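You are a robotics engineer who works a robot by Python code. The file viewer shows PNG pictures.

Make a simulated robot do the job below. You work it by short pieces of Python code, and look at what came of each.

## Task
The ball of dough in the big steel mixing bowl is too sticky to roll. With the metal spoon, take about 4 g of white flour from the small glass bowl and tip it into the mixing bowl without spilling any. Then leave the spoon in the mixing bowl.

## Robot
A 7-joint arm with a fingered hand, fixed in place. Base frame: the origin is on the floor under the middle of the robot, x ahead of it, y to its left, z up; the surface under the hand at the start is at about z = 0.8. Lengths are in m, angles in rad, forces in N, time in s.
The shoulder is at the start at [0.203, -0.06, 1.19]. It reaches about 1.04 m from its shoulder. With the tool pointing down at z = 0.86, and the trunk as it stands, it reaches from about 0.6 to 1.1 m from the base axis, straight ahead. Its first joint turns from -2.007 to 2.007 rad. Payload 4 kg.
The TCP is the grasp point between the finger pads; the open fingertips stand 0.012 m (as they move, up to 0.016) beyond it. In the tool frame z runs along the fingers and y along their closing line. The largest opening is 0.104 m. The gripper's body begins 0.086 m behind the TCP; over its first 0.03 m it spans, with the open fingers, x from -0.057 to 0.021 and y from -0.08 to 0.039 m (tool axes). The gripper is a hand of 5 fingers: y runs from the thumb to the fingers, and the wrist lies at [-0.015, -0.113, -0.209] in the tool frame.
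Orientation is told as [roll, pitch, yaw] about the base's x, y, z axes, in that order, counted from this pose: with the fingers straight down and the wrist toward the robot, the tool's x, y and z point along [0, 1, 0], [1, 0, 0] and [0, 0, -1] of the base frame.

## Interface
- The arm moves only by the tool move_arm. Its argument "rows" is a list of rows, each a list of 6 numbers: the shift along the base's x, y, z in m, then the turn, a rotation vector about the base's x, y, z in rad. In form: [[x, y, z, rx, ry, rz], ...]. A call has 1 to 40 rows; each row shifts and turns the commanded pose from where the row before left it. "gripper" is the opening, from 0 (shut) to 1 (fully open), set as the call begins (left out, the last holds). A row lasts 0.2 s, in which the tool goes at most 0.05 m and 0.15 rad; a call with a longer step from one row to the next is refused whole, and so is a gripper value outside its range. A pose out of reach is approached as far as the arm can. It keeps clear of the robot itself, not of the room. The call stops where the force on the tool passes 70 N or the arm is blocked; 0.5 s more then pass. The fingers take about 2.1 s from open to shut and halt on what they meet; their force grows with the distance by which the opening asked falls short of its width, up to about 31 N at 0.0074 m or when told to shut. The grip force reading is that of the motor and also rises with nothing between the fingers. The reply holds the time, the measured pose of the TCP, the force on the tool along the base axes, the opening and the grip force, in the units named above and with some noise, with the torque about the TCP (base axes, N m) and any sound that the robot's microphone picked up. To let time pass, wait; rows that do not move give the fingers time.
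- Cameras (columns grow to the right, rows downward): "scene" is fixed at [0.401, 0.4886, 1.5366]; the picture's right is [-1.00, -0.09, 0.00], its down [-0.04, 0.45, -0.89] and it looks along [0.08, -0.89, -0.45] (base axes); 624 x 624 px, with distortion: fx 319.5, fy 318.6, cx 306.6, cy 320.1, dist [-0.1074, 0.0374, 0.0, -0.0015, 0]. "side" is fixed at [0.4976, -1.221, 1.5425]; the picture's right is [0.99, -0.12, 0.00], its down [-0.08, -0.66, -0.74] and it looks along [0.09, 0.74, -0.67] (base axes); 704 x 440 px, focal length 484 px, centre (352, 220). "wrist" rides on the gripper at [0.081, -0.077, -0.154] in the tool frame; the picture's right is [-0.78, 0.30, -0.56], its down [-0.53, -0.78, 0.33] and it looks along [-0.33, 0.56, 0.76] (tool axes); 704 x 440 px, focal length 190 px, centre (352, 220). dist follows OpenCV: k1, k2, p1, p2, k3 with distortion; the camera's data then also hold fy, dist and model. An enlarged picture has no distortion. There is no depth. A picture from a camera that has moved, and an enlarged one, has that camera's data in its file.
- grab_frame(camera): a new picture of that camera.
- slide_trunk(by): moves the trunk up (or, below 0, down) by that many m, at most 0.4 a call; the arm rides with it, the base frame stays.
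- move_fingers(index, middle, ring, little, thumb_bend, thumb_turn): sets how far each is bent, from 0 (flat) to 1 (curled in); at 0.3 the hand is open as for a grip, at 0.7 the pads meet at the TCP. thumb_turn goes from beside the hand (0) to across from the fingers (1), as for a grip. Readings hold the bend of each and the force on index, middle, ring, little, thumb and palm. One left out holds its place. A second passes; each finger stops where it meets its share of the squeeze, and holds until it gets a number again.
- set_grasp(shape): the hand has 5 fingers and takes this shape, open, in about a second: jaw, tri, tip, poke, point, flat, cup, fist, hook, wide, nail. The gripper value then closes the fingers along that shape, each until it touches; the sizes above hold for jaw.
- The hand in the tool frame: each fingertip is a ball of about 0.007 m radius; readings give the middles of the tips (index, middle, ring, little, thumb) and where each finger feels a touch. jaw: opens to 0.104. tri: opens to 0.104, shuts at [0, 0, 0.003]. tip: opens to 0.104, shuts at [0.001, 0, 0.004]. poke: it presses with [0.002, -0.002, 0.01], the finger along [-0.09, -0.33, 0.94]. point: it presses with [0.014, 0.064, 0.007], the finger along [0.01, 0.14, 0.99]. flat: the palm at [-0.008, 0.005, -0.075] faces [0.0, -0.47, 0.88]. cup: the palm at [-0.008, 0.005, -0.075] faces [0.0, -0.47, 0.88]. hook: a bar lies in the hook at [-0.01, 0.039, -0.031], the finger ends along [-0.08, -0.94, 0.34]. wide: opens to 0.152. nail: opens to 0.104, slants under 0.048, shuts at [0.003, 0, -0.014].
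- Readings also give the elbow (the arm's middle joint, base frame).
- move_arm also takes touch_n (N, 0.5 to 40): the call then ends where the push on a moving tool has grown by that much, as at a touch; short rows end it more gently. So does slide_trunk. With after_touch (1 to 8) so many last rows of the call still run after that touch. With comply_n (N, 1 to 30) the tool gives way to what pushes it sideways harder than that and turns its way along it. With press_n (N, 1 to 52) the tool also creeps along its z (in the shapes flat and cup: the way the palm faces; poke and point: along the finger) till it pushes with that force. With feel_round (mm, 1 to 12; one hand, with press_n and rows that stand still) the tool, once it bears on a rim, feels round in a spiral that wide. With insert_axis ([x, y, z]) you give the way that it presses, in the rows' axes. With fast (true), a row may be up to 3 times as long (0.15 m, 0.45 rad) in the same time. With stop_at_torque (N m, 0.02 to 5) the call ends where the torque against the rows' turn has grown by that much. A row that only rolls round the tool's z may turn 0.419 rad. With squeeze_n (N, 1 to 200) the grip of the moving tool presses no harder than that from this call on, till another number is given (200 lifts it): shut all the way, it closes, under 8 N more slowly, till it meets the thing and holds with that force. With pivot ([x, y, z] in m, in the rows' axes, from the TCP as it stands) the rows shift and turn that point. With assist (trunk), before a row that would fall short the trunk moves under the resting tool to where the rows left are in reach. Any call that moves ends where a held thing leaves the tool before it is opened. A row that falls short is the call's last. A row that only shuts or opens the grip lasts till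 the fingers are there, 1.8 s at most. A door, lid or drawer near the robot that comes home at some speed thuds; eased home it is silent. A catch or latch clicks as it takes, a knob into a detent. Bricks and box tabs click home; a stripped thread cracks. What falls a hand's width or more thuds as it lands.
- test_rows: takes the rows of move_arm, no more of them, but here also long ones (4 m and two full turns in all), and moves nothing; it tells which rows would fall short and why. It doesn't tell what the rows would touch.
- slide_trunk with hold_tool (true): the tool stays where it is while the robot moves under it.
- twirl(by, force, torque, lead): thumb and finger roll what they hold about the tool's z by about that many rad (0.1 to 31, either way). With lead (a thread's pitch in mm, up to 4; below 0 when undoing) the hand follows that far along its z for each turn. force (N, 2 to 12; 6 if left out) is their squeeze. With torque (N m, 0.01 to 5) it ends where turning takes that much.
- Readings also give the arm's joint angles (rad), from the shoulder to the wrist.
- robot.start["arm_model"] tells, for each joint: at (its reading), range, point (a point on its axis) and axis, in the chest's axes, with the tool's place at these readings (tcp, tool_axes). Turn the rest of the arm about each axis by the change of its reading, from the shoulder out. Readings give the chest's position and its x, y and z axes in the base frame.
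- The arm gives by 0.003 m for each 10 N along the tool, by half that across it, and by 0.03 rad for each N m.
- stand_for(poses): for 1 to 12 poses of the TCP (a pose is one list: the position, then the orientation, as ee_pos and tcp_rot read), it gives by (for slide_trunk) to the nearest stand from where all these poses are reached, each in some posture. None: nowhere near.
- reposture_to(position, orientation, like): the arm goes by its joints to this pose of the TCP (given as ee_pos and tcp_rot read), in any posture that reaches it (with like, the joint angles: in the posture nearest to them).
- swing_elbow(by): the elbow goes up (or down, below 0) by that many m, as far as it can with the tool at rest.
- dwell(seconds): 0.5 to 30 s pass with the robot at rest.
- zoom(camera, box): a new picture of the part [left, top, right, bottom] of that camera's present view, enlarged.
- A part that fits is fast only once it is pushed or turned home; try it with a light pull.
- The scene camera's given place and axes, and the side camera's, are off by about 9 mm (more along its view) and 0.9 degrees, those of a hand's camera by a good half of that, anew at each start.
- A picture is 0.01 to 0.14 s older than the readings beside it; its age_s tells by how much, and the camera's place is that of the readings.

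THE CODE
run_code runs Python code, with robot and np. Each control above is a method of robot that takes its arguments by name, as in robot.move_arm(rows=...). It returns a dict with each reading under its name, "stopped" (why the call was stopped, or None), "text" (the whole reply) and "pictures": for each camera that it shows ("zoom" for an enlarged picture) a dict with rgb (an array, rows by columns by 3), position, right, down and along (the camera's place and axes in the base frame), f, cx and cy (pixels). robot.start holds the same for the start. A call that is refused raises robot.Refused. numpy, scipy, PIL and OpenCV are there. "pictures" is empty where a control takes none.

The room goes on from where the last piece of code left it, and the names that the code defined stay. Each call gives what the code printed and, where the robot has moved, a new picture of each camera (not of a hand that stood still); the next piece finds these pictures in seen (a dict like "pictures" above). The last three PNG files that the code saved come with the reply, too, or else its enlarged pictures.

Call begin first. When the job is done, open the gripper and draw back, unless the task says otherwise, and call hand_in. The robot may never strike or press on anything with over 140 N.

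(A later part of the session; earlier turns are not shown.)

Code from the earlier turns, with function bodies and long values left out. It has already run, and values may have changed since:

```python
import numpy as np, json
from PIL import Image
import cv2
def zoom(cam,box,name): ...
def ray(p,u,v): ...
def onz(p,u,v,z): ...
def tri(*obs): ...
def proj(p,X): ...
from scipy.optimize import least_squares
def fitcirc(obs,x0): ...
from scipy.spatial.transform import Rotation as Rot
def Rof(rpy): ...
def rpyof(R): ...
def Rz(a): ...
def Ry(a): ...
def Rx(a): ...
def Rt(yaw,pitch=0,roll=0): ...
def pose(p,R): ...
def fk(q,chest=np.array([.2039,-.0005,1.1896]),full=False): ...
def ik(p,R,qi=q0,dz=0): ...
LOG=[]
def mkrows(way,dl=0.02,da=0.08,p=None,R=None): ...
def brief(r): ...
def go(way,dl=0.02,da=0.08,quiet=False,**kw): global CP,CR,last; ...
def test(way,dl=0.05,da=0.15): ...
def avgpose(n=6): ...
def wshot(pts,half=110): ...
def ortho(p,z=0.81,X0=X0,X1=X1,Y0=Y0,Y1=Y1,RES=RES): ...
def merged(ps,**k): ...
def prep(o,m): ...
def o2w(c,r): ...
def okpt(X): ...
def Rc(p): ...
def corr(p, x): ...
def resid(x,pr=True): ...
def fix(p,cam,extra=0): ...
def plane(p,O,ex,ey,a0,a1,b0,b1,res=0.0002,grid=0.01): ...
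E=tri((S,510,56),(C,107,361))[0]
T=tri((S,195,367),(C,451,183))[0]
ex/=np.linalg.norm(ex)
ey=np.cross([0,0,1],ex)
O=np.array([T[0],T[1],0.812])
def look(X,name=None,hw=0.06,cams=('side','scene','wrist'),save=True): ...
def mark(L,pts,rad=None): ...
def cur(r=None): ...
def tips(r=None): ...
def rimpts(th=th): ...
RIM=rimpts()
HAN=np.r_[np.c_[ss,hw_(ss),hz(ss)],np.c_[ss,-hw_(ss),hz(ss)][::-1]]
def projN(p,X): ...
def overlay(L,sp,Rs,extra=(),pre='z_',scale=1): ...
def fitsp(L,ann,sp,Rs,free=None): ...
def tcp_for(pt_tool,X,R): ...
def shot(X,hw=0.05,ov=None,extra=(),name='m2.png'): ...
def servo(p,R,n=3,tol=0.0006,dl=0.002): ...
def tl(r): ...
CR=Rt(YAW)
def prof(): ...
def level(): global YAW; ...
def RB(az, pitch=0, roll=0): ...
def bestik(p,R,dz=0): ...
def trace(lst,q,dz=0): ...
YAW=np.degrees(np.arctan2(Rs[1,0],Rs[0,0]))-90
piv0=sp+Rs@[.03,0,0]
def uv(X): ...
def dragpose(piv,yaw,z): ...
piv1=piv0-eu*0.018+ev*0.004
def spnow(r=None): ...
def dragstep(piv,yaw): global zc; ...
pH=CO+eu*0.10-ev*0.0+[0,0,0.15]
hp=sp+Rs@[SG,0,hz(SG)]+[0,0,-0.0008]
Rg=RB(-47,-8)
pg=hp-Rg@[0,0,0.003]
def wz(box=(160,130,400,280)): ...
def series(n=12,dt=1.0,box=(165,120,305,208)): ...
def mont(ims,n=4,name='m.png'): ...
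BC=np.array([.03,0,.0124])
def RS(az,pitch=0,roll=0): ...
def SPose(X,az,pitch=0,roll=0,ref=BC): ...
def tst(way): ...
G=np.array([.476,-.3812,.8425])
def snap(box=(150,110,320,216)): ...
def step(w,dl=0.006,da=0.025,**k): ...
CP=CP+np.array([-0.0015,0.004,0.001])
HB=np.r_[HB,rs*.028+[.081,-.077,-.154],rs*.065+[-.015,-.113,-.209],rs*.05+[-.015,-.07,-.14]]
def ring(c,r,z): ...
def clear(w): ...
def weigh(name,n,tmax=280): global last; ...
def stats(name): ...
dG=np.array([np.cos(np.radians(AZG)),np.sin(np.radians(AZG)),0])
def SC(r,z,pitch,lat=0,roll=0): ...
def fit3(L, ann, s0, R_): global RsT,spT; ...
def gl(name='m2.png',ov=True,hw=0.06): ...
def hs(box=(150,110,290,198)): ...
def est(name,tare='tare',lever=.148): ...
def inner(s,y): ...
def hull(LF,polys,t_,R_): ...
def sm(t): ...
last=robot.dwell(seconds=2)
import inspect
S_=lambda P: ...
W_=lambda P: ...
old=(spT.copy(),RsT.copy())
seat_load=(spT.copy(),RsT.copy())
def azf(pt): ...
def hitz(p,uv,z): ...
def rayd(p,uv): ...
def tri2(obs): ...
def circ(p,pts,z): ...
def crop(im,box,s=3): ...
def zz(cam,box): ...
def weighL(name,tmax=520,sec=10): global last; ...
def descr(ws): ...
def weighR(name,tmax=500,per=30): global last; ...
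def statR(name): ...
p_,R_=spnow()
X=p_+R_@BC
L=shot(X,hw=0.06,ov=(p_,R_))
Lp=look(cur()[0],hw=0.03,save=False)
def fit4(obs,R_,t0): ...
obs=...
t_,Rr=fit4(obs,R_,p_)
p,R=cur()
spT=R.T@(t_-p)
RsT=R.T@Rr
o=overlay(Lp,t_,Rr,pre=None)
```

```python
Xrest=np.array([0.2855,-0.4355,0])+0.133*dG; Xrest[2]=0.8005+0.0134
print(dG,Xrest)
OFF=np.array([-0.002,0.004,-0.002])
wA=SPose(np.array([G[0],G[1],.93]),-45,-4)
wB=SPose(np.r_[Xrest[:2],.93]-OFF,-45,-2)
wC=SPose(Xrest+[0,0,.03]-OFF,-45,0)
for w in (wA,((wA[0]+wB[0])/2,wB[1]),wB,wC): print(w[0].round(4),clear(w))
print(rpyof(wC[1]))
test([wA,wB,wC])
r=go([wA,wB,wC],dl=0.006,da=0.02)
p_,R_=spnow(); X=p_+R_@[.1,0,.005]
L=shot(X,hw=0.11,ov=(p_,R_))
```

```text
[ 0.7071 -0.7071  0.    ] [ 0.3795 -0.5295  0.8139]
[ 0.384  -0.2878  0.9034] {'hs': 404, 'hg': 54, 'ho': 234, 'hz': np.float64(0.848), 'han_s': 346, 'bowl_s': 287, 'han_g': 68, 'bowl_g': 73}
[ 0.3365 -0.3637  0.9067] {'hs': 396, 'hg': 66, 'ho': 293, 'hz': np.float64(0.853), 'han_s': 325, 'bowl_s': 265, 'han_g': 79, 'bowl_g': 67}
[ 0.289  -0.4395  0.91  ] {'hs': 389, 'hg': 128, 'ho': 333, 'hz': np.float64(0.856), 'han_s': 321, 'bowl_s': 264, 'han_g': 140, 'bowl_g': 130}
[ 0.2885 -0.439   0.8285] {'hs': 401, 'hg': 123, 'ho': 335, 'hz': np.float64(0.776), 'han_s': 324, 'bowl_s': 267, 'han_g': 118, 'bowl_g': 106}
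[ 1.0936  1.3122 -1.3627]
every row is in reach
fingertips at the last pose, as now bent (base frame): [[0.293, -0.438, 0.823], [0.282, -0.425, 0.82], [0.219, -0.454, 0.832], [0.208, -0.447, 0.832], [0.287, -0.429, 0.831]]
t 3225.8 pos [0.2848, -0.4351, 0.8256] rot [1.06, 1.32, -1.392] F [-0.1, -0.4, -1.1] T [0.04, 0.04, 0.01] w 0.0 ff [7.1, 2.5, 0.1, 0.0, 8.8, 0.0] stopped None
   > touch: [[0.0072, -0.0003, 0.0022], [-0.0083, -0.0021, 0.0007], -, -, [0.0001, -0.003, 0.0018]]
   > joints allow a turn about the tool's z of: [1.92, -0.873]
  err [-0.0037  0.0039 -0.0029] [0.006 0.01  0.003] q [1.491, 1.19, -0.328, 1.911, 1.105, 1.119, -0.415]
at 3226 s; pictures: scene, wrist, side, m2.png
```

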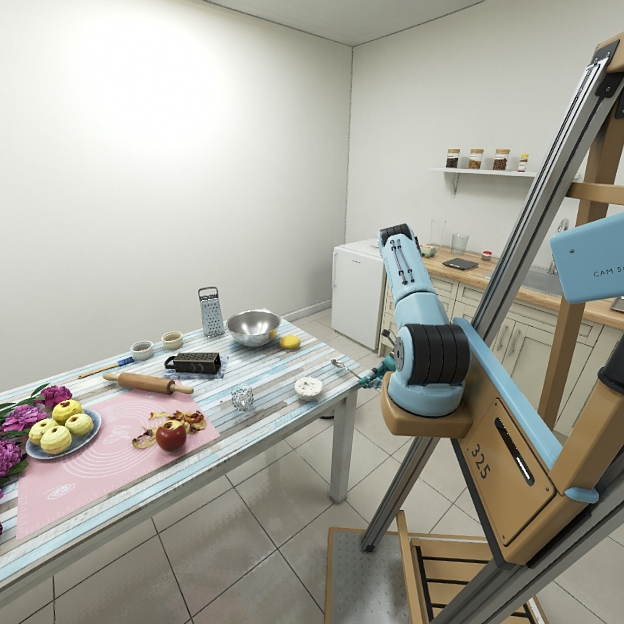

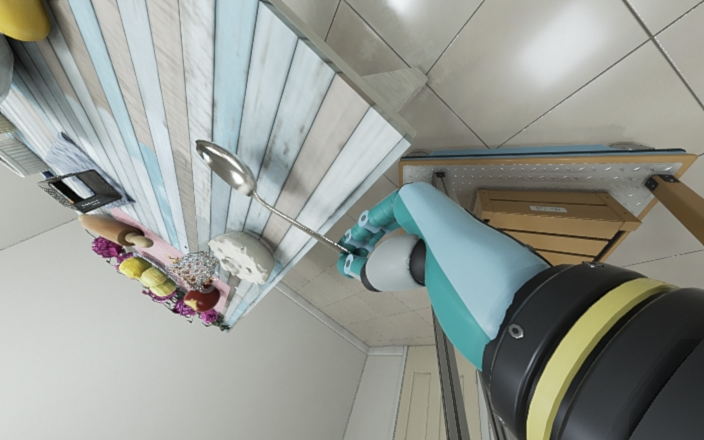

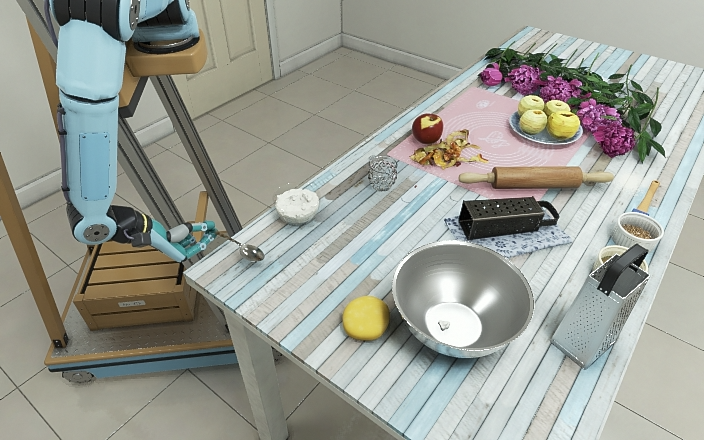

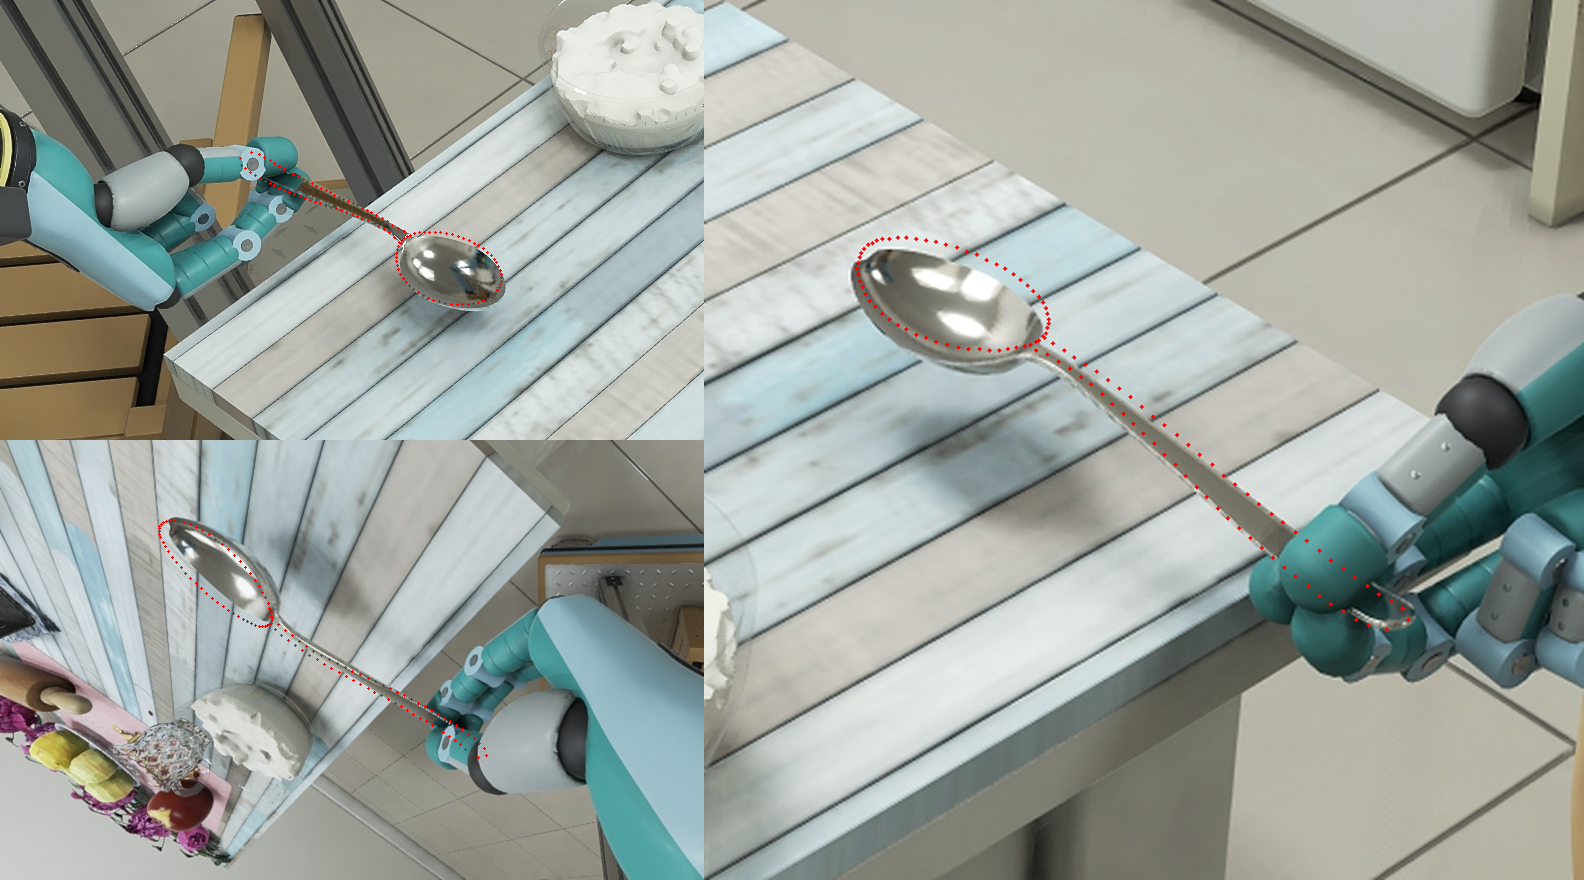

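```python
for cam,pts in (('side',[(174,356),(545,86)]),('scene',S_([(720,848),(1250,553)])),('wrist',W_([(557,520),(300,785)]))):
    P=np.array([hitz(L[cam],q,.8005) for q in pts]);d=P[1]-P[0];d/=np.linalg.norm(d);nn=np.cross(d,[0,0,1]);nn*=np.sign(nn@dG)
    print(cam,P.round(4).tolist(),np.degrees(np.arctan2(nn[1],nn[0])).round(1),'TCP dist',((cur()[0]-P[0])@nn).round(4))
    if cam=='side': EP,EN=P[0],nn
def edge(w):
    p,R=w;Hh=p+HB@R.T;m=Hh[:,2]<.806;return round(float(-((Hh[m]-EP)@EN).max()),4)
wD=SPose(Xrest-OFF,-45,0)
print('edge clearance now',edge((wD[0]+OFF,wD[1])),'old grip',edge((pg,Rg)), 'pinch s of edge',)
t0_=wD[0]+OFF+wD[1]@spT;R0_=wD[1]@RsT
Hn=t0_+HAN@R0_.T;dd=(Hn-EP)@EN;i=np.abs(dd).argmin();print(HAN[i],Hn[i])
print(HAN[::max(len(HAN)//24,1)].round(4)[:14])
```

```text
side [[0.2403, -0.5314, 0.8005], [0.4205, -0.3512, 0.8005]] -45.0 TCP dist -0.0366
scene [[0.4291, -0.3562, 0.8005], [0.2994, -0.4806, 0.8005]] -46.2 TCP dist -0.0429
wrist [[0.2354, -0.533, 0.8005], [0.5306, -0.2465, 0.8005]] -45.9 TCP dist -0.0358
edge clearance now 0.0062 old grip 0.008 pinch s of edge
[0.1272 0.0048 0.0073] [ 0.3077 -0.4644  0.8049]
[[ 0.061   0.0035  0.0153]
 [ 0.0707  0.0024  0.0163]
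 [ 0.0805  0.0024  0.0162]
 [ 0.0902  0.0027  0.0151]
 [ 0.0999  0.0032  0.0132]
 [ 0.1096  0.0037  0.0112]
 [ 0.1194  0.0043  0.009 ]
 [ 0.1291  0.0049  0.007 ]
 [ 0.1388  0.0053  0.0053]
 [ 0.1486  0.0057  0.004 ]
 [ 0.1583  0.0059  0.0028]
 [ 0.168   0.006   0.002 ]
 [ 0.1777  0.0058  0.0024]
 [ 0.1865 -0.0003  0.0036]]
at 3226 s; pictures: none, as the robot has not moved
```

```python
Xr=Xrest-0.005*dG; Xr[2]=0.8005+0.0126
OFF=np.array([-0.0037,0.0039,-0.003])
for dz in (.015,.007,.004,.002,0.0005):
    r=step(SPose(Xr+[0,0,dz]-OFF,-45,-3),dl=.003,da=.015)
r=robot.dwell(seconds=1);last=r;brief(r)
p_,R_=spnow(); X=p_+R_@[.1,0,.005]
L=shot(X,hw=0.09,ov=(p_,R_))
```

```text
3227.9 err [-4.  4. -2.] q [1.531, 1.243, -0.295, 1.887, 1.136, 1.103, -0.492] ff [6.7, 2.7, 8.8] None
3228.9 err [-3.  4. -4.] q [1.532, 1.262, -0.29, 1.873, 1.141, 1.098, -0.494] ff [6.7, 2.6, 8.8] None
3229.5 err [-4.  4. -3.] q [1.534, 1.267, -0.288, 1.869, 1.143, 1.096, -0.497] ff [6.9, 2.4, 8.9] None
3230.1 err [-2.  4. -3.] q [1.536, 1.272, -0.286, 1.866, 1.145, 1.094, -0.497] ff [6.3, 2.8, 9.0] None
3230.6 err [-3.  5. -4.] q [1.536, 1.276, -0.284, 1.864, 1.147, 1.093, -0.499] ff [5.5, 3.2, 8.9] None
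t 3231.6 pos [0.284, -0.4318, 0.7894] rot [1.172, 1.276, -1.283] F [0.04, 0.34, 0.12] T [0.0, 0.0, -0.01] w 0.0 ff [5.6, 3.3, 0.1, 0.0, 9.2, 0.1] stopped None
   > touch: [[0.0091, -0.0005, 0.0016], [-0.007, -0.0017, 0.0012], -, -, [-0.0005, -0.0036, 0.0019]]
at 3232 s; pictures: scene, wrist, side, m2.png
```

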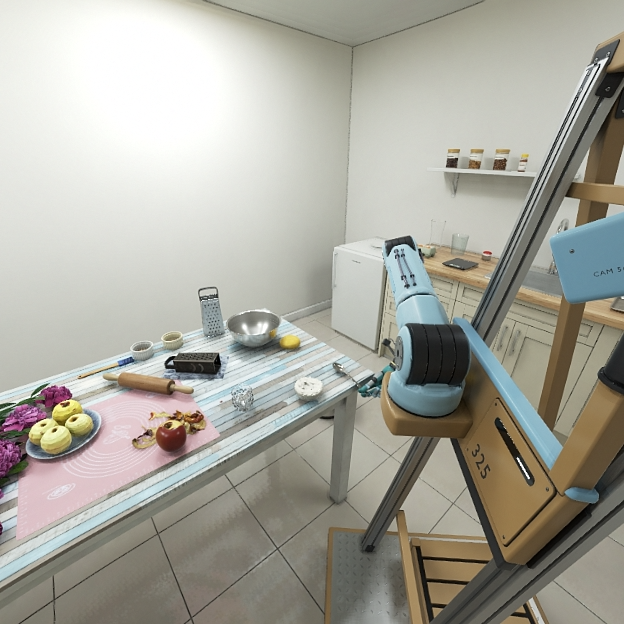

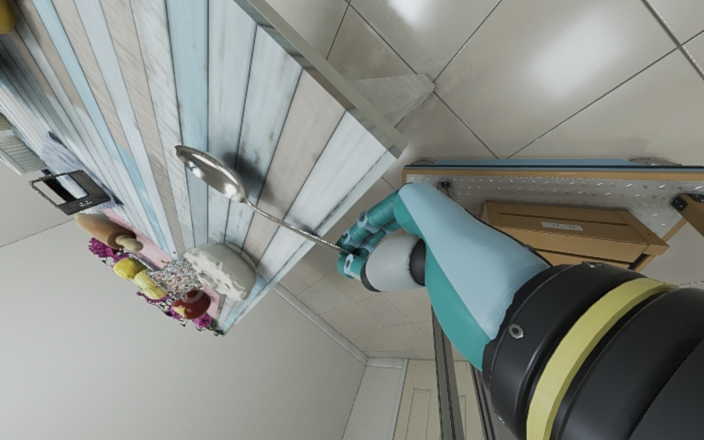

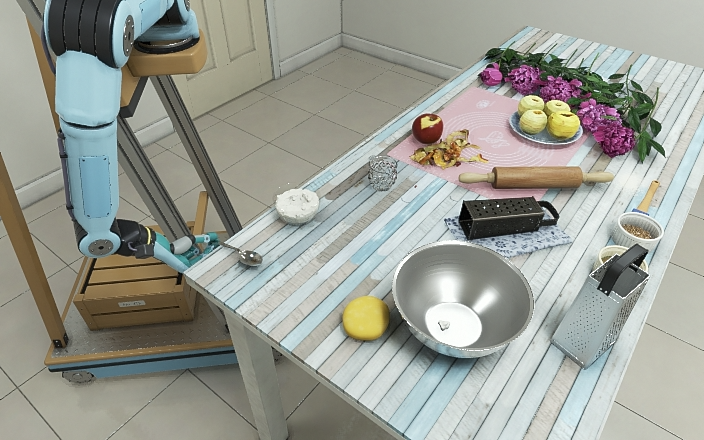

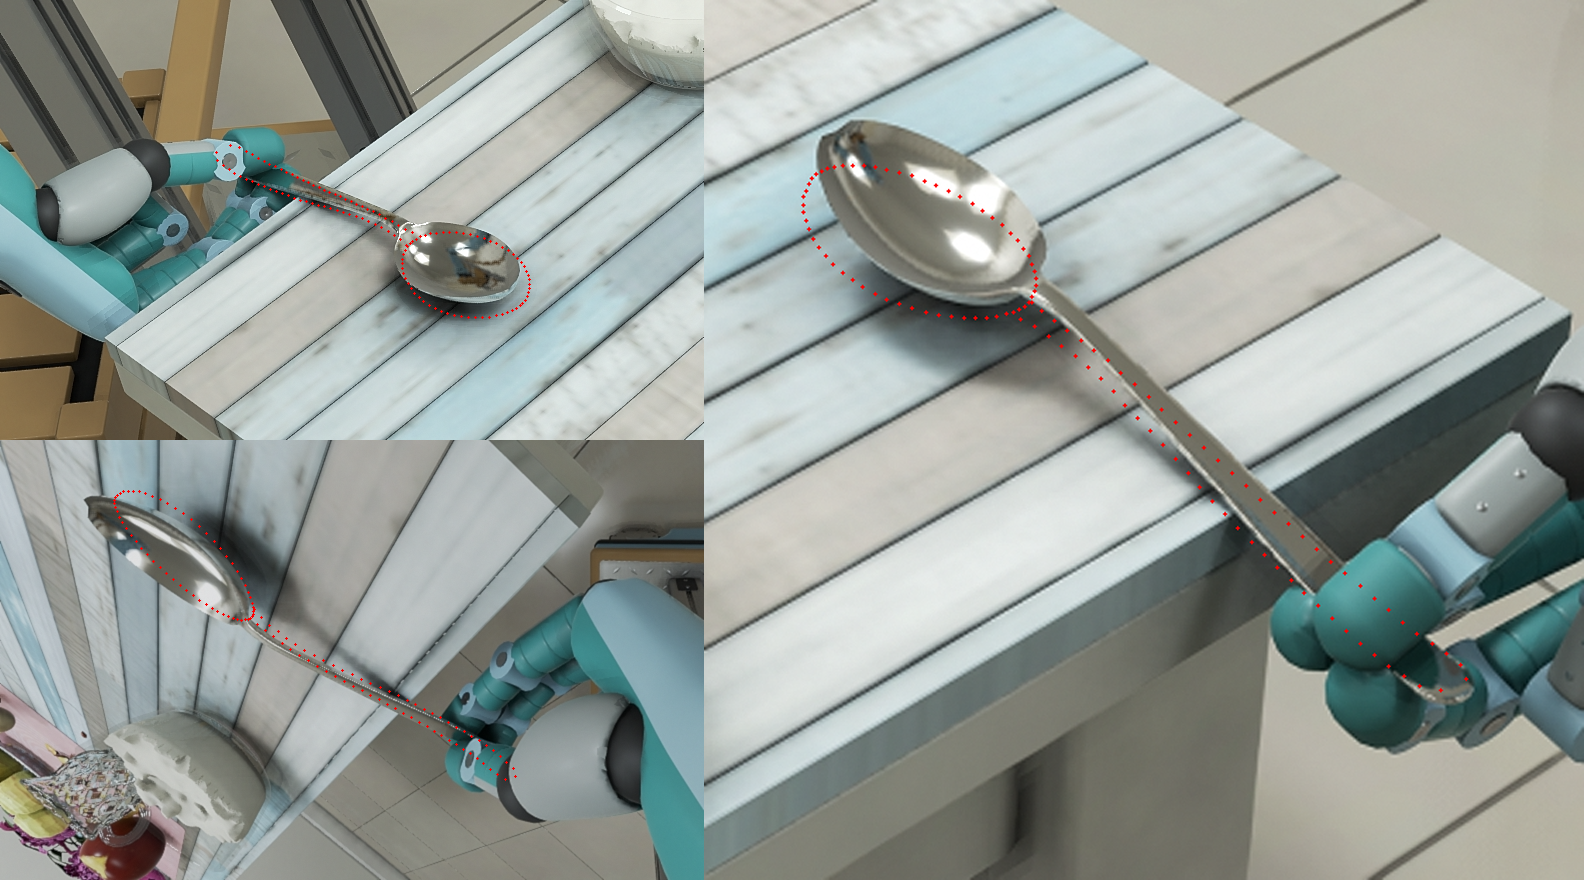

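```python
r=step((CP+[0,0,.0025],CR),dl=.001)
r=robot.dwell(seconds=.5);last=r;brief(r)
s1=hs((130,100,400,269))
r=robot.move_arm(rows=[[0]*6]*3,gripper=0.06);last=r;brief(r)
s2=hs((130,100,400,269))
r=robot.move_arm(rows=[[0]*6]*4,gripper=0.22);last=r;brief(r)
r=robot.dwell(seconds=1);last=r;brief(r)
s3=hs((130,100,400,269))
Image.fromarray(np.hstack([s1,s2,s3])).save('m1.png')
L=shot(X,hw=0.09,ov=(p_,R_))
```

```text
3232.5 err [-4.  5. -3.] q [1.536, 1.271, -0.286, 1.868, 1.145, 1.093, -0.499] ff [6.4, 2.5, 8.7] None
t 3233.0 pos [0.2836, -0.4308, 0.7917] rot [1.17, 1.28, -1.284] F [-0.11, 0.06, -0.53] T [0.03, 0.0, 0.03] w 0.0 ff [6.5, 2.6, 0.1, 0.1, 8.7, 0.0] stopped None
   > touch: [[0.0092, -0.0006, 0.0029], [-0.0073, -0.0017, 0.001], -, -, [-0.0002, -0.0028, 0.0019]]
t 3234.9 pos [0.2835, -0.4308, 0.7918] rot [1.173, 1.276, -1.281] F [-0.18, 0.2, -0.1] T [0.01, -0.02, 0.0] w 0.0077 ff [0.0, 0.0, 0.1, 0.1, 0.0, 0.0] stopped None
   > joints allow a turn about the tool's z of: [2.094, -0.698]
t 3236.3 pos [0.2835, -0.4308, 0.7918] rot [1.173, 1.276, -1.281] F [-0.06, -0.02, 0.0] T [0.01, 0.0, 0.04] w 0.0251 ff [0.0, 0.0, 0.0, 0.0, 0.1, 0.0] stopped None
   > joints allow a turn about the tool's z of: [2.094, -0.698]
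t 3237.3 pos [0.2835, -0.4308, 0.7918] rot [1.173, 1.276, -1.283] F [0.01, -0.03, 0.18] T [-0.04, 0.01, -0.02] w 0.0251 ff [0.0, 0.0, 0.0, 0.0, 0.0, 0.0] stopped None
at 3237 s; pictures: scene, wrist, side, m2.png
```

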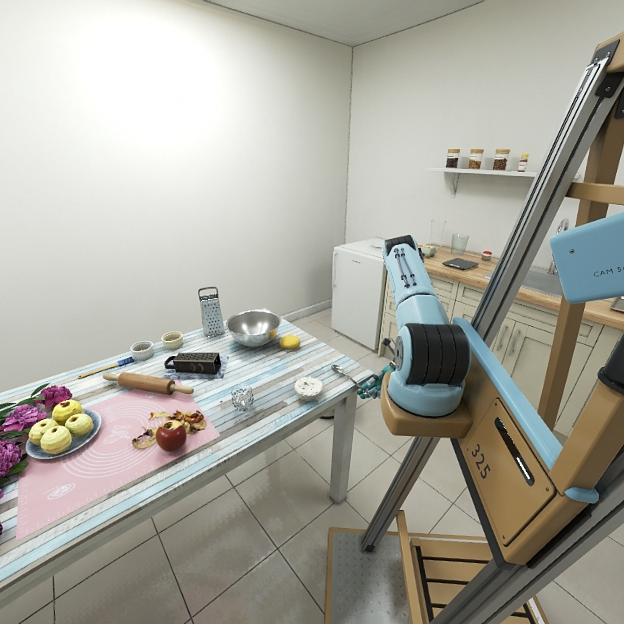

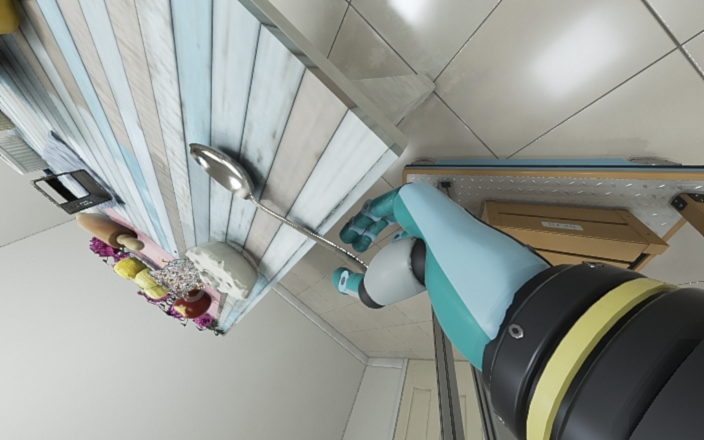

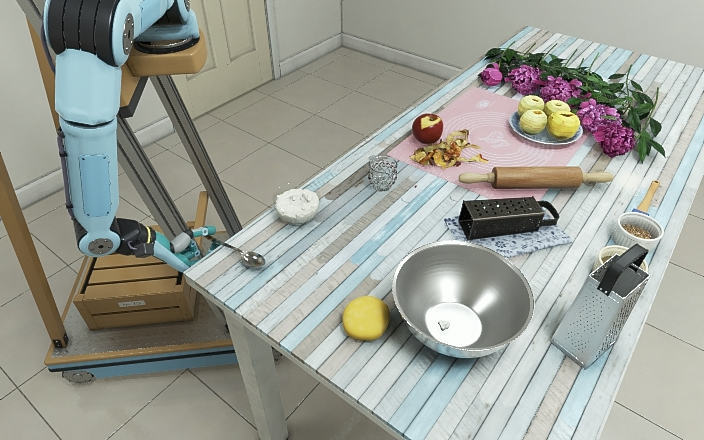

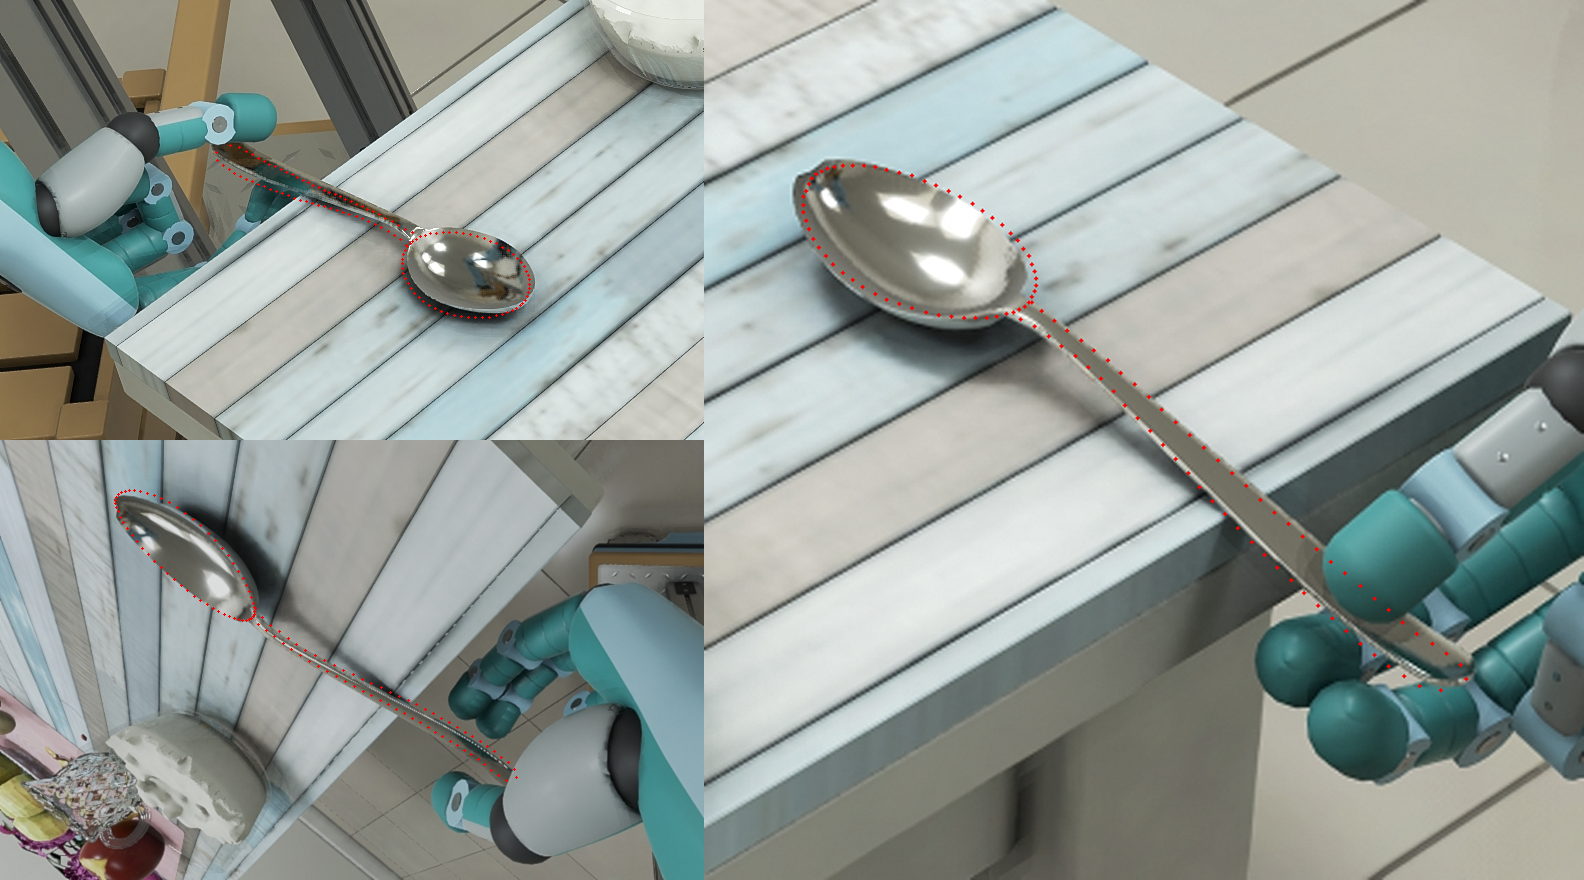

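```python
Lp=look(cur()[0]+dG*.008,hw=0.03,save=False)
Image.fromarray(np.hstack([np.vstack([Lp['side']['rgb'],Lp['wrist']['rgb']]),cv2.resize(Lp['scene']['rgb'],(880,880),interpolation=cv2.INTER_CUBIC)])).save('m1.png')
print(last['fingertips'])
```

```text
[[0.0095, 0.0191, 0.0047], [-0.0087, 0.0179, 0.0038], [-0.0253, -0.0074, -0.0549], [-0.0363, -0.0088, -0.0619], [0.0003, -0.0193, 0.0024]]
at 3237 s; pictures: m1.png
```

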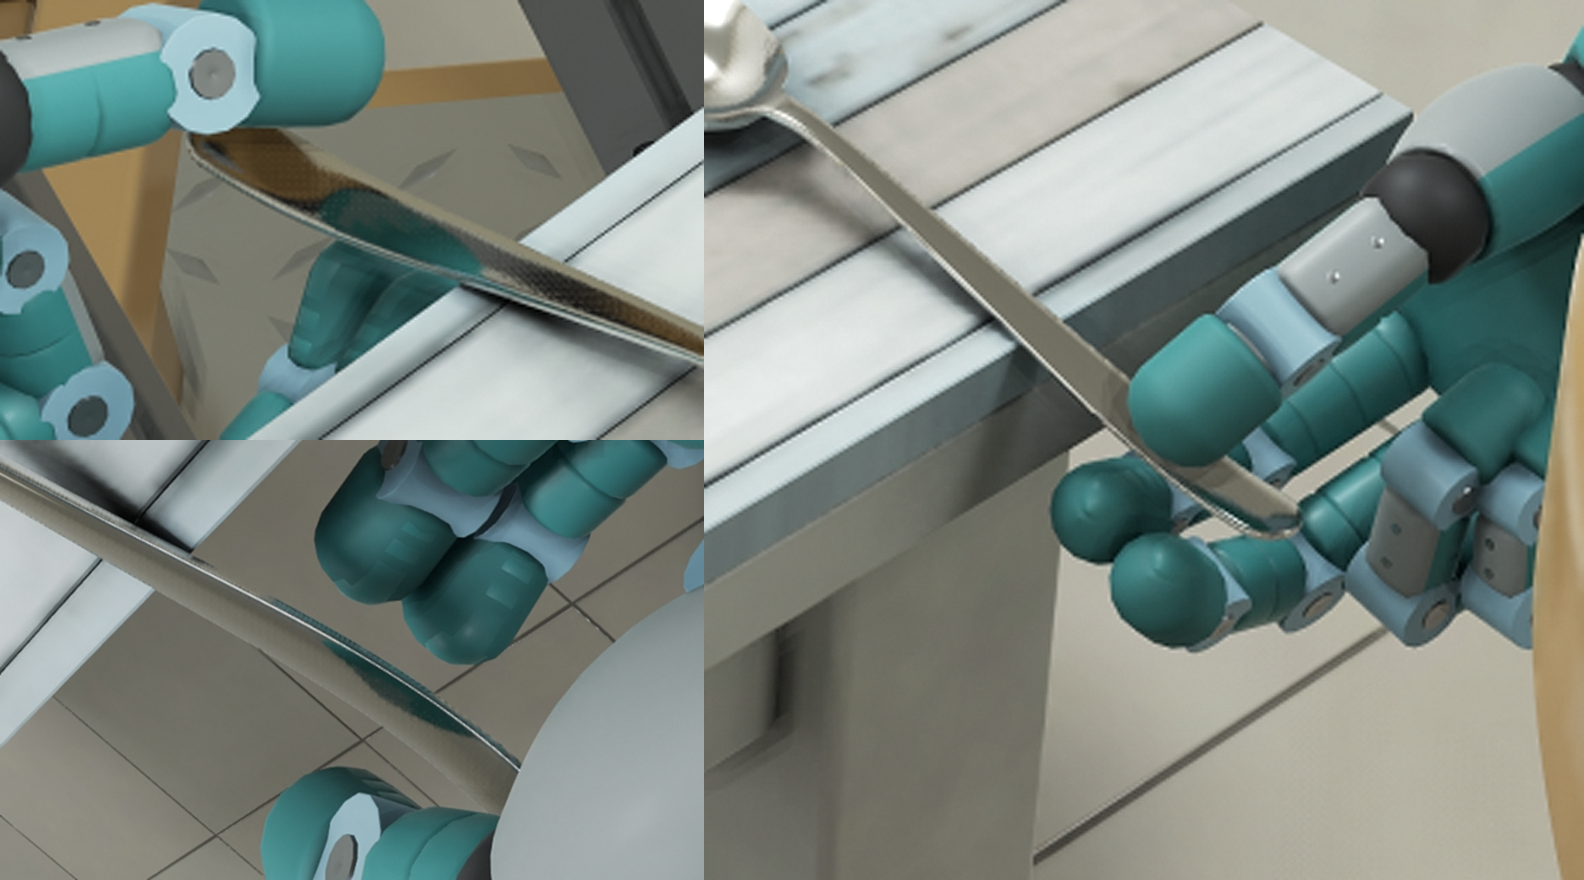

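```python
obs=[(L['side'],{'rim':[(407,265),(420,292),(460,310),(510,310),(535,280),(520,250),(485,231),(445,227)],'neck':(417,235)}),
 (L['scene'],{'rim':S_([(794,200),(800,178),(830,160),(900,172),(970,205),(1015,248),(1032,285),(880,300),(825,262)]),'neck':S_([(1015,313)])[0]}),
 (L['wrist'],{'rim':W_([(116,500),(125,530),(165,575),(205,605),(240,618),(160,502),(205,528),(240,572)]),'neck':W_([(254,618)])[0]}),
 (Lp['scene'],{'han':S_([(900,222),(1000,322),(1100,417),(1180,489),(1240,526),(920,205),(1030,295),(1125,377),(1240,462),(1290,497)]),'end':S_([(1292,530)])[0]}),
 (Lp['side'],{'han':[(230,187),(330,232),(460,280),(600,323),(700,355),(310,143),(400,185),(520,244),(640,298)],'end':(192,138)}),
 (Lp['wrist'],{'han':W_([(20,474),(150,541),(300,611),(420,690),(500,752),(20,512),(150,586),(300,678),(420,756)])})]
t_,Rr=fit4(obs,R_,p_)
p,R=cur();spT=R.T@(t_-p);RsT=R.T@Rr;print(spT,RsT)
e=Rot.from_matrix(Rr).as_euler('ZYX',degrees=True);print('az,pitch,roll',e[0]-180,-e[1]+2.3,e[2])
pin=t_+Rr@[.163,0,.002];print('pin',pin,'in tool',R.T@(pin-p))
o=overlay(Lp,t_,Rr,pre=None)
for cam in o:
    for q in last['fingertips']:
        Xq=p+R@q;u,v=proj(Lp[cam],Xq);rad=.007*Lp[cam]['f']/((Xq-Lp[cam]['position'])@Lp[cam]['along']);cv2.circle(o[cam],(int(u),int(v)),int(rad),(255,255,0),1)
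Image.fromarray(np.hstack([np.vstack([o['side'],o['wrist']]),cv2.resize(o['scene'],(880,880),interpolation=cv2.INTER_CUBIC)])).save('m1.png')
tS,RS_=t_,Rr
```

```text
rms 0.88
[0.16   0.0314 0.0193] [[-0.9742  0.0958  0.2045]
 [-0.189   0.1491 -0.9706]
 [-0.1235 -0.9842 -0.1272]]
az,pitch,roll -44.016632505910195 -1.4935537545256046 -0.3585309483584619
pin [ 0.2836 -0.4323  0.7937] in tool [ 0.0017 -0.0014 -0.0011]
at 3237 s; pictures: m1.png
```

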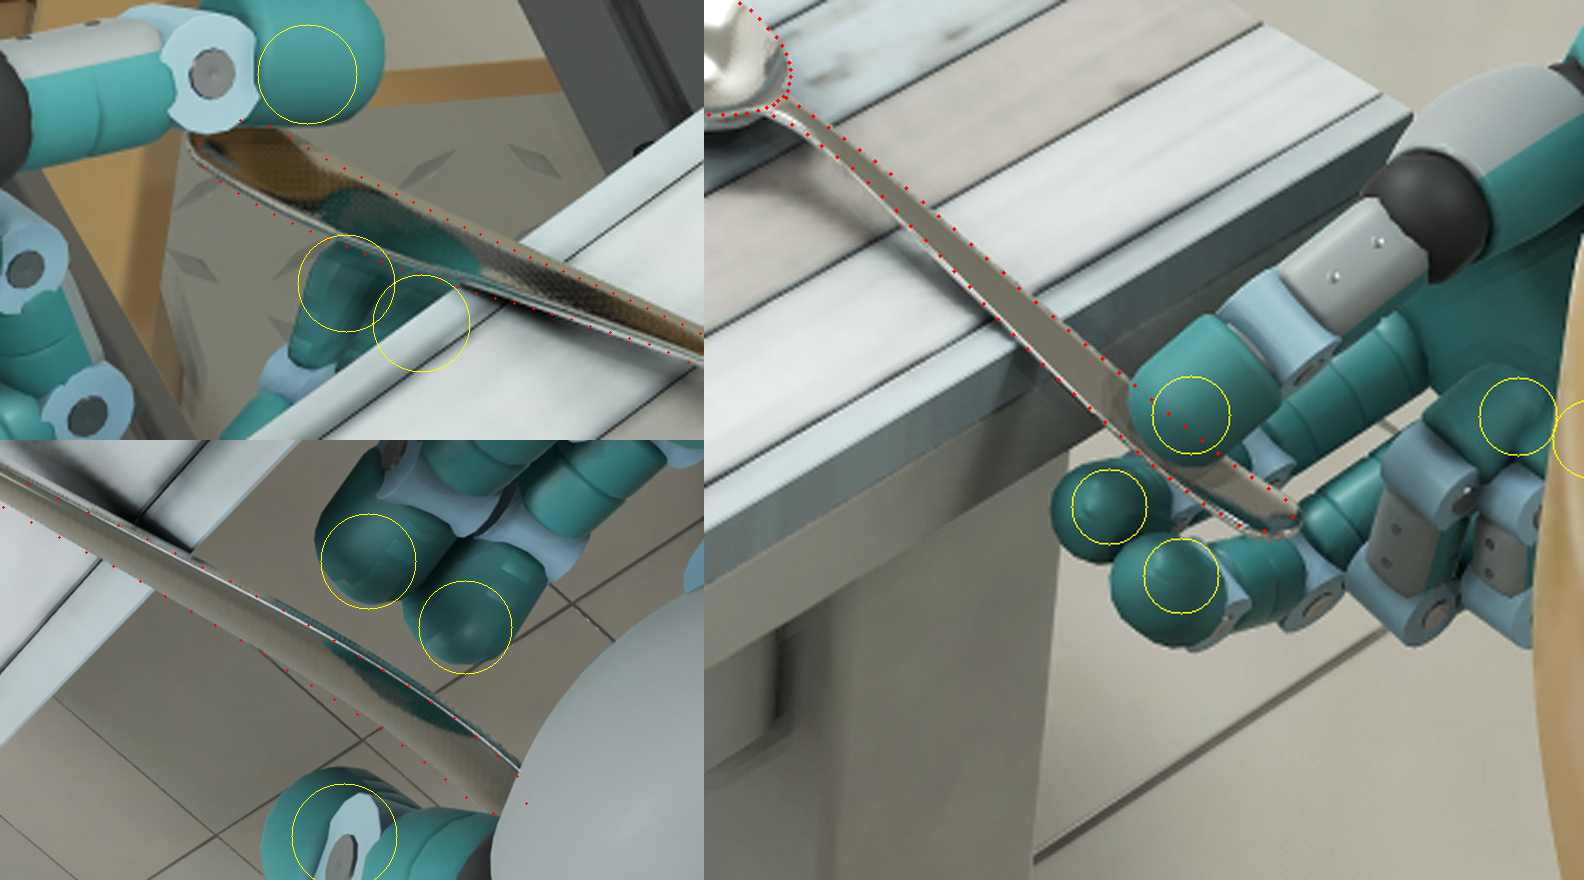

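```python
a8=np.radians(8.5)
RsT_des=np.array([[-np.cos(a8),0,np.sin(a8)],[-np.sin(a8),0,-np.cos(a8)],[0,-1,0]]);print(np.linalg.det(RsT_des))
pin=tS+RS_@[.162,0,.002]
Rd=RS_@RsT_des.T;pd=pin-Rd@[0,0.0,.0035]
print('edge',edge((pd,Rd)),pd,rpyof(Rd))
def meas(n=5):
    global last
    P=[];Q=[]
    for i in range(n):
        last=robot.dwell(seconds=.5);p,R=cur();P.append(p);Q.append(Rot.from_matrix(R))
    return np.mean(P,0),Rot.concatenate(Q).mean().as_matrix()
for it in range(2):
    pm_,Rm_=meas(3)
    go((CP+pd-pm_,Rd@Rm_.T@CR),dl=.002,da=.02,quiet=True)
pm_,Rm_=meas(3);print('err',(pm_-pd)*1e3,Rot.from_matrix(Rm_@Rd.T).as_rotvec());brief(last)
Lp=look(cur()[0]+dG*.008,hw=0.03,save=False);p,R=cur()
o=overlay(Lp,tS,RS_,pre=None)
for cam in o:
    for q in last['fingertips']:
        Xq=p+R@q;u,v=proj(Lp[cam],Xq);rad=.007*Lp[cam]['f']/((Xq-Lp[cam]['position'])@Lp[cam]['along']);cv2.circle(o[cam],(int(u),int(v)),int(rad),(255,255,0),1)
Image.fromarray(np.hstack([np.vstack([o['side'],o['wrist']]),cv2.resize(o['scene'],(880,880),interpolation=cv2.INTER_CUBIC)])).save('m1.png')
```

```text
1.0
edge 0.0034 [ 0.2818 -0.4355  0.7938] [ 1.6001  1.3561 -0.7392]
err [-1.0431  1.2221  0.5477] [-0.0013 -0.0004 -0.0038]
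t 3245.2 pos [0.2808, -0.4343, 0.7943] rot [1.597, 1.355, -0.746] F [0.22, 0.09, 0.25] T [-0.03, 0.01, 0.01] w 0.0251 ff [0.0, 0.1, 0.1, 0.0, 0.0, 0.0] stopped None
at 3245 s; pictures: scene, wrist, side, m1.png
```

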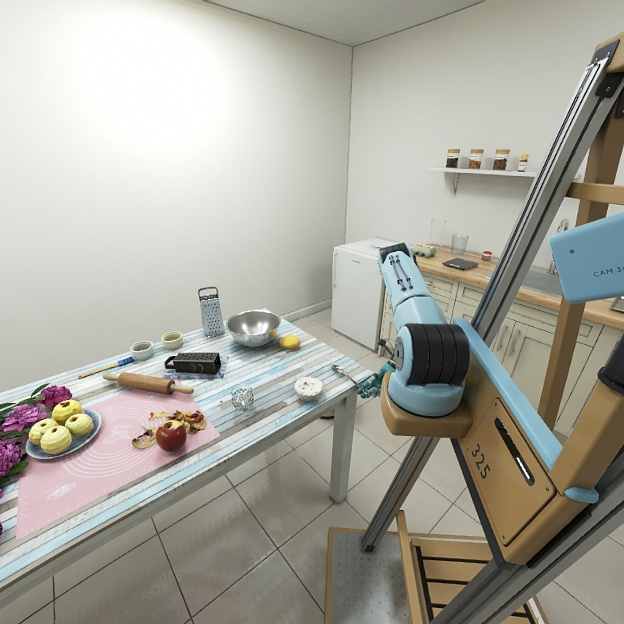

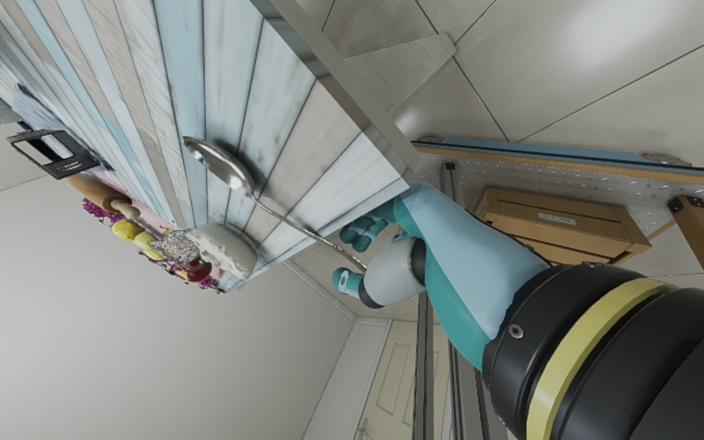

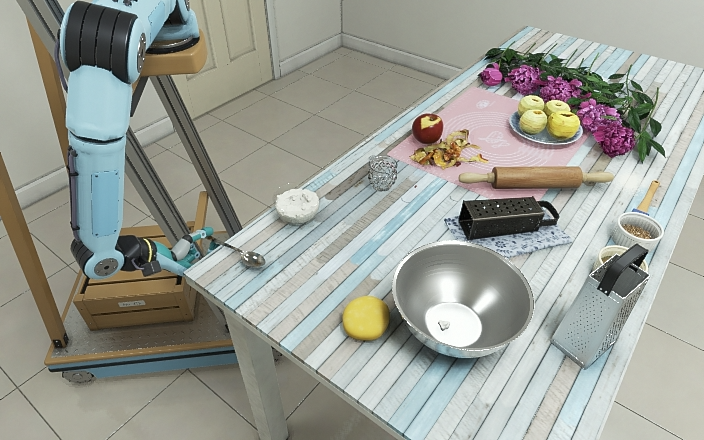

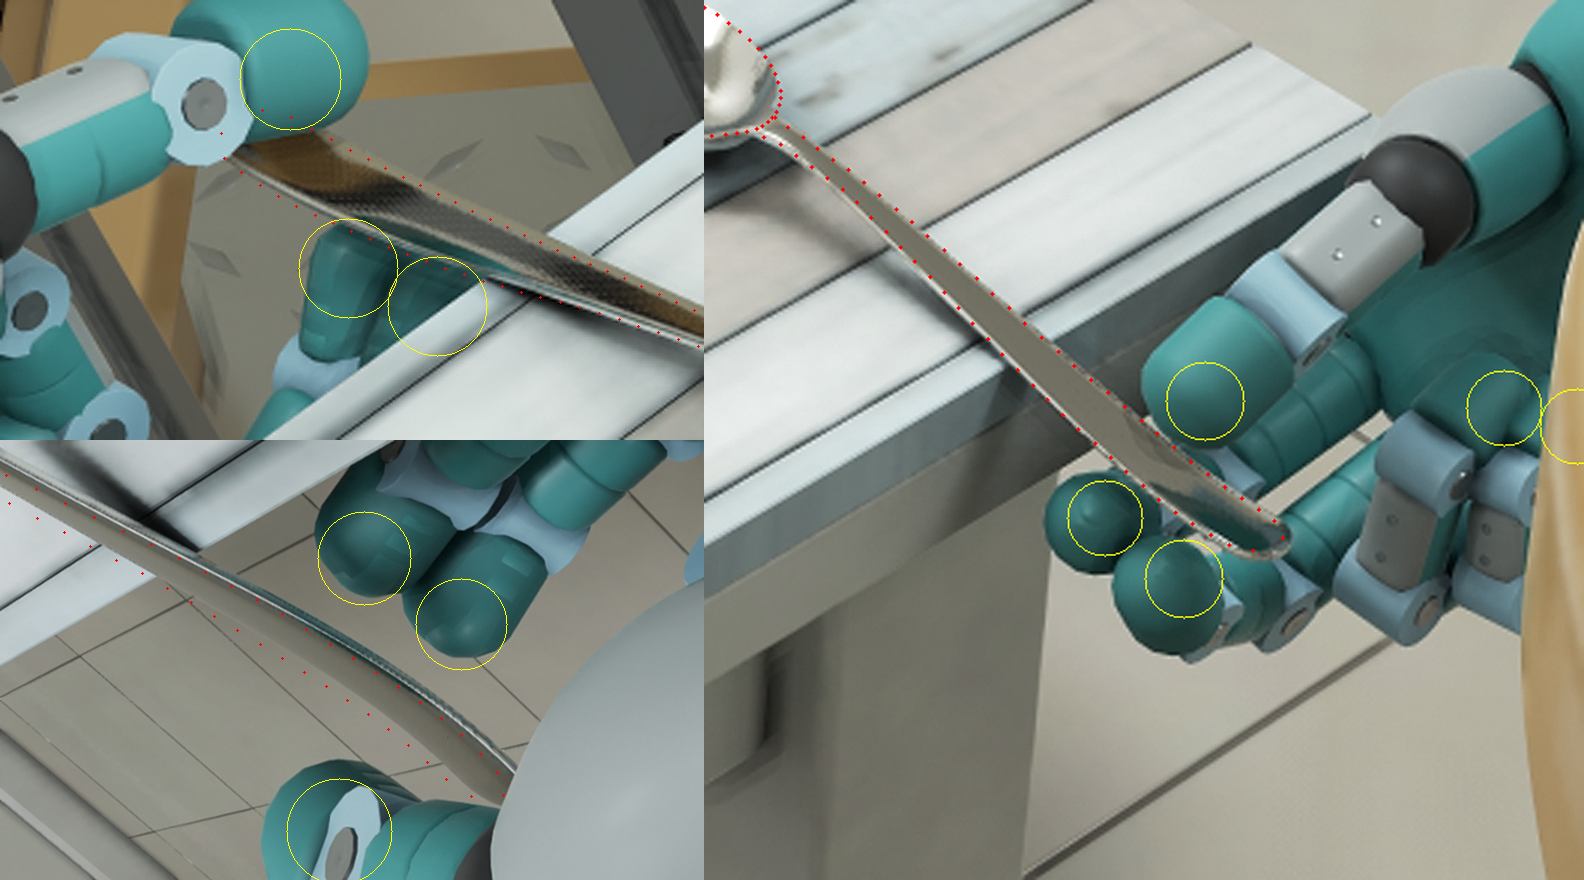

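```python
r=robot.move_arm(rows=[[0]*6]*4,gripper=0.07,squeeze_n=6);last=r;brief(r)
r=robot.move_arm(rows=[[0]*6]*8,gripper=0.0,squeeze_n=6);last=r;brief(r)
r=robot.move_arm(rows=[[0]*6]*6,gripper=0.0,squeeze_n=12);last=r;brief(r)
ss_=[hs((130,100,400,269))]
if r['finger forces'][4]>6:
    for dz in (.003,.005,.008,.012):
        r=step((CP+[0,0,dz]-dG*dz*.1,CR),dl=.002)
    ss_.append(hs((130,100,400,269)))
r=robot.dwell(seconds=2);last=r;brief(r)
spT=Rd.T@(tS-pd);RsT=RsT_des.copy()
p_,R_=spnow()
L=shot(p_+R_@BC,hw=0.06,ov=(p_,R_))
Lp=look(cur()[0]+dG*.008,hw=0.03,save=False);o=overlay(Lp,p_,R_,pre=None)
Image.fromarray(np.hstack([np.vstack([o['side'],o['wrist']]),cv2.resize(o['scene'],(880,880),interpolation=cv2.INTER_CUBIC)])).save('m1.png')
```

```text
t 3247.2 pos [0.2808, -0.4343, 0.7943] rot [1.597, 1.355, -0.746] F [-0.03, 0.05, -0.01] T [0.03, -0.02, -0.02] w 0.0092 ff [0.1, 0.1, 0.1, 0.1, 0.0, 0.0] stopped None
   > joints allow a turn about the tool's z of: [1.745, -0.698]
t 3249.4 pos [0.2808, -0.4343, 0.7942] rot [1.597, 1.355, -0.746] F [-0.02, 0.0, 0.05] T [0.01, 0.01, 0.03] w 0.0002 ff [2.5, 2.5, 0.1, 0.1, 4.8, 0.0] stopped None
   > touch: [[0.0095, -0.0004, 0.0029], [-0.0077, -0.0016, 0.003], -, -, [-0.0006, -0.0018, 0.0034]]
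   > joints allow a turn about the tool's z of: [1.745, -0.698]
t 3250.7 pos [0.2808, -0.4343, 0.7942] rot [1.597, 1.355, -0.746] F [0.23, -0.14, 0.01] T [0.0, 0.0, 0.03] w 0.0001 ff [5.4, 5.0, 0.0, 0.0, 10.4, 0.1] stopped None
   > touch: [[0.0086, 0.001, 0.0031], [-0.0094, 0.0001, 0.0024], -, -, [0.0, -0.002, 0.0033]]
   > joints allow a turn about the tool's z of: [1.745, -0.698]
3251.5 err [-4.  5. -3.] q [1.508, 1.328, -0.311, 1.724, 0.979, 1.25, -0.372] ff [5.7, 4.9, 10.5] None
3252.4 err [-3.  5. -4.] q [1.506, 1.318, -0.312, 1.735, 0.977, 1.251, -0.372] ff [7.0, 4.5, 11.0] None
3253.9 err [-3.  2. -2.] q [1.504, 1.297, -0.316, 1.749, 0.97, 1.257, -0.368] ff [7.1, 4.3, 11.0] None
3255.7 err [-4.  5. -3.] q [1.504, 1.271, -0.321, 1.773, 0.963, 1.26, -0.368] ff [7.0, 4.4, 11.0] None
t 3257.7 pos [0.278, -0.4325, 0.8219] rot [1.597, 1.355, -0.746] F [-0.01, 0.04, -0.29] T [0.04, 0.05, 0.03] w 0.0001 ff [7.0, 4.4, 0.0, 0.1, 11.0, 0.0] stopped None
   > touch: [[0.0101, 0.0008, 0.0033], [-0.0079, -0.0015, 0.0033], -, -, [-0.0001, -0.0013, 0.0026]]
at 3258 s; pictures: scene, wrist, side, m2.png, m1.png
```

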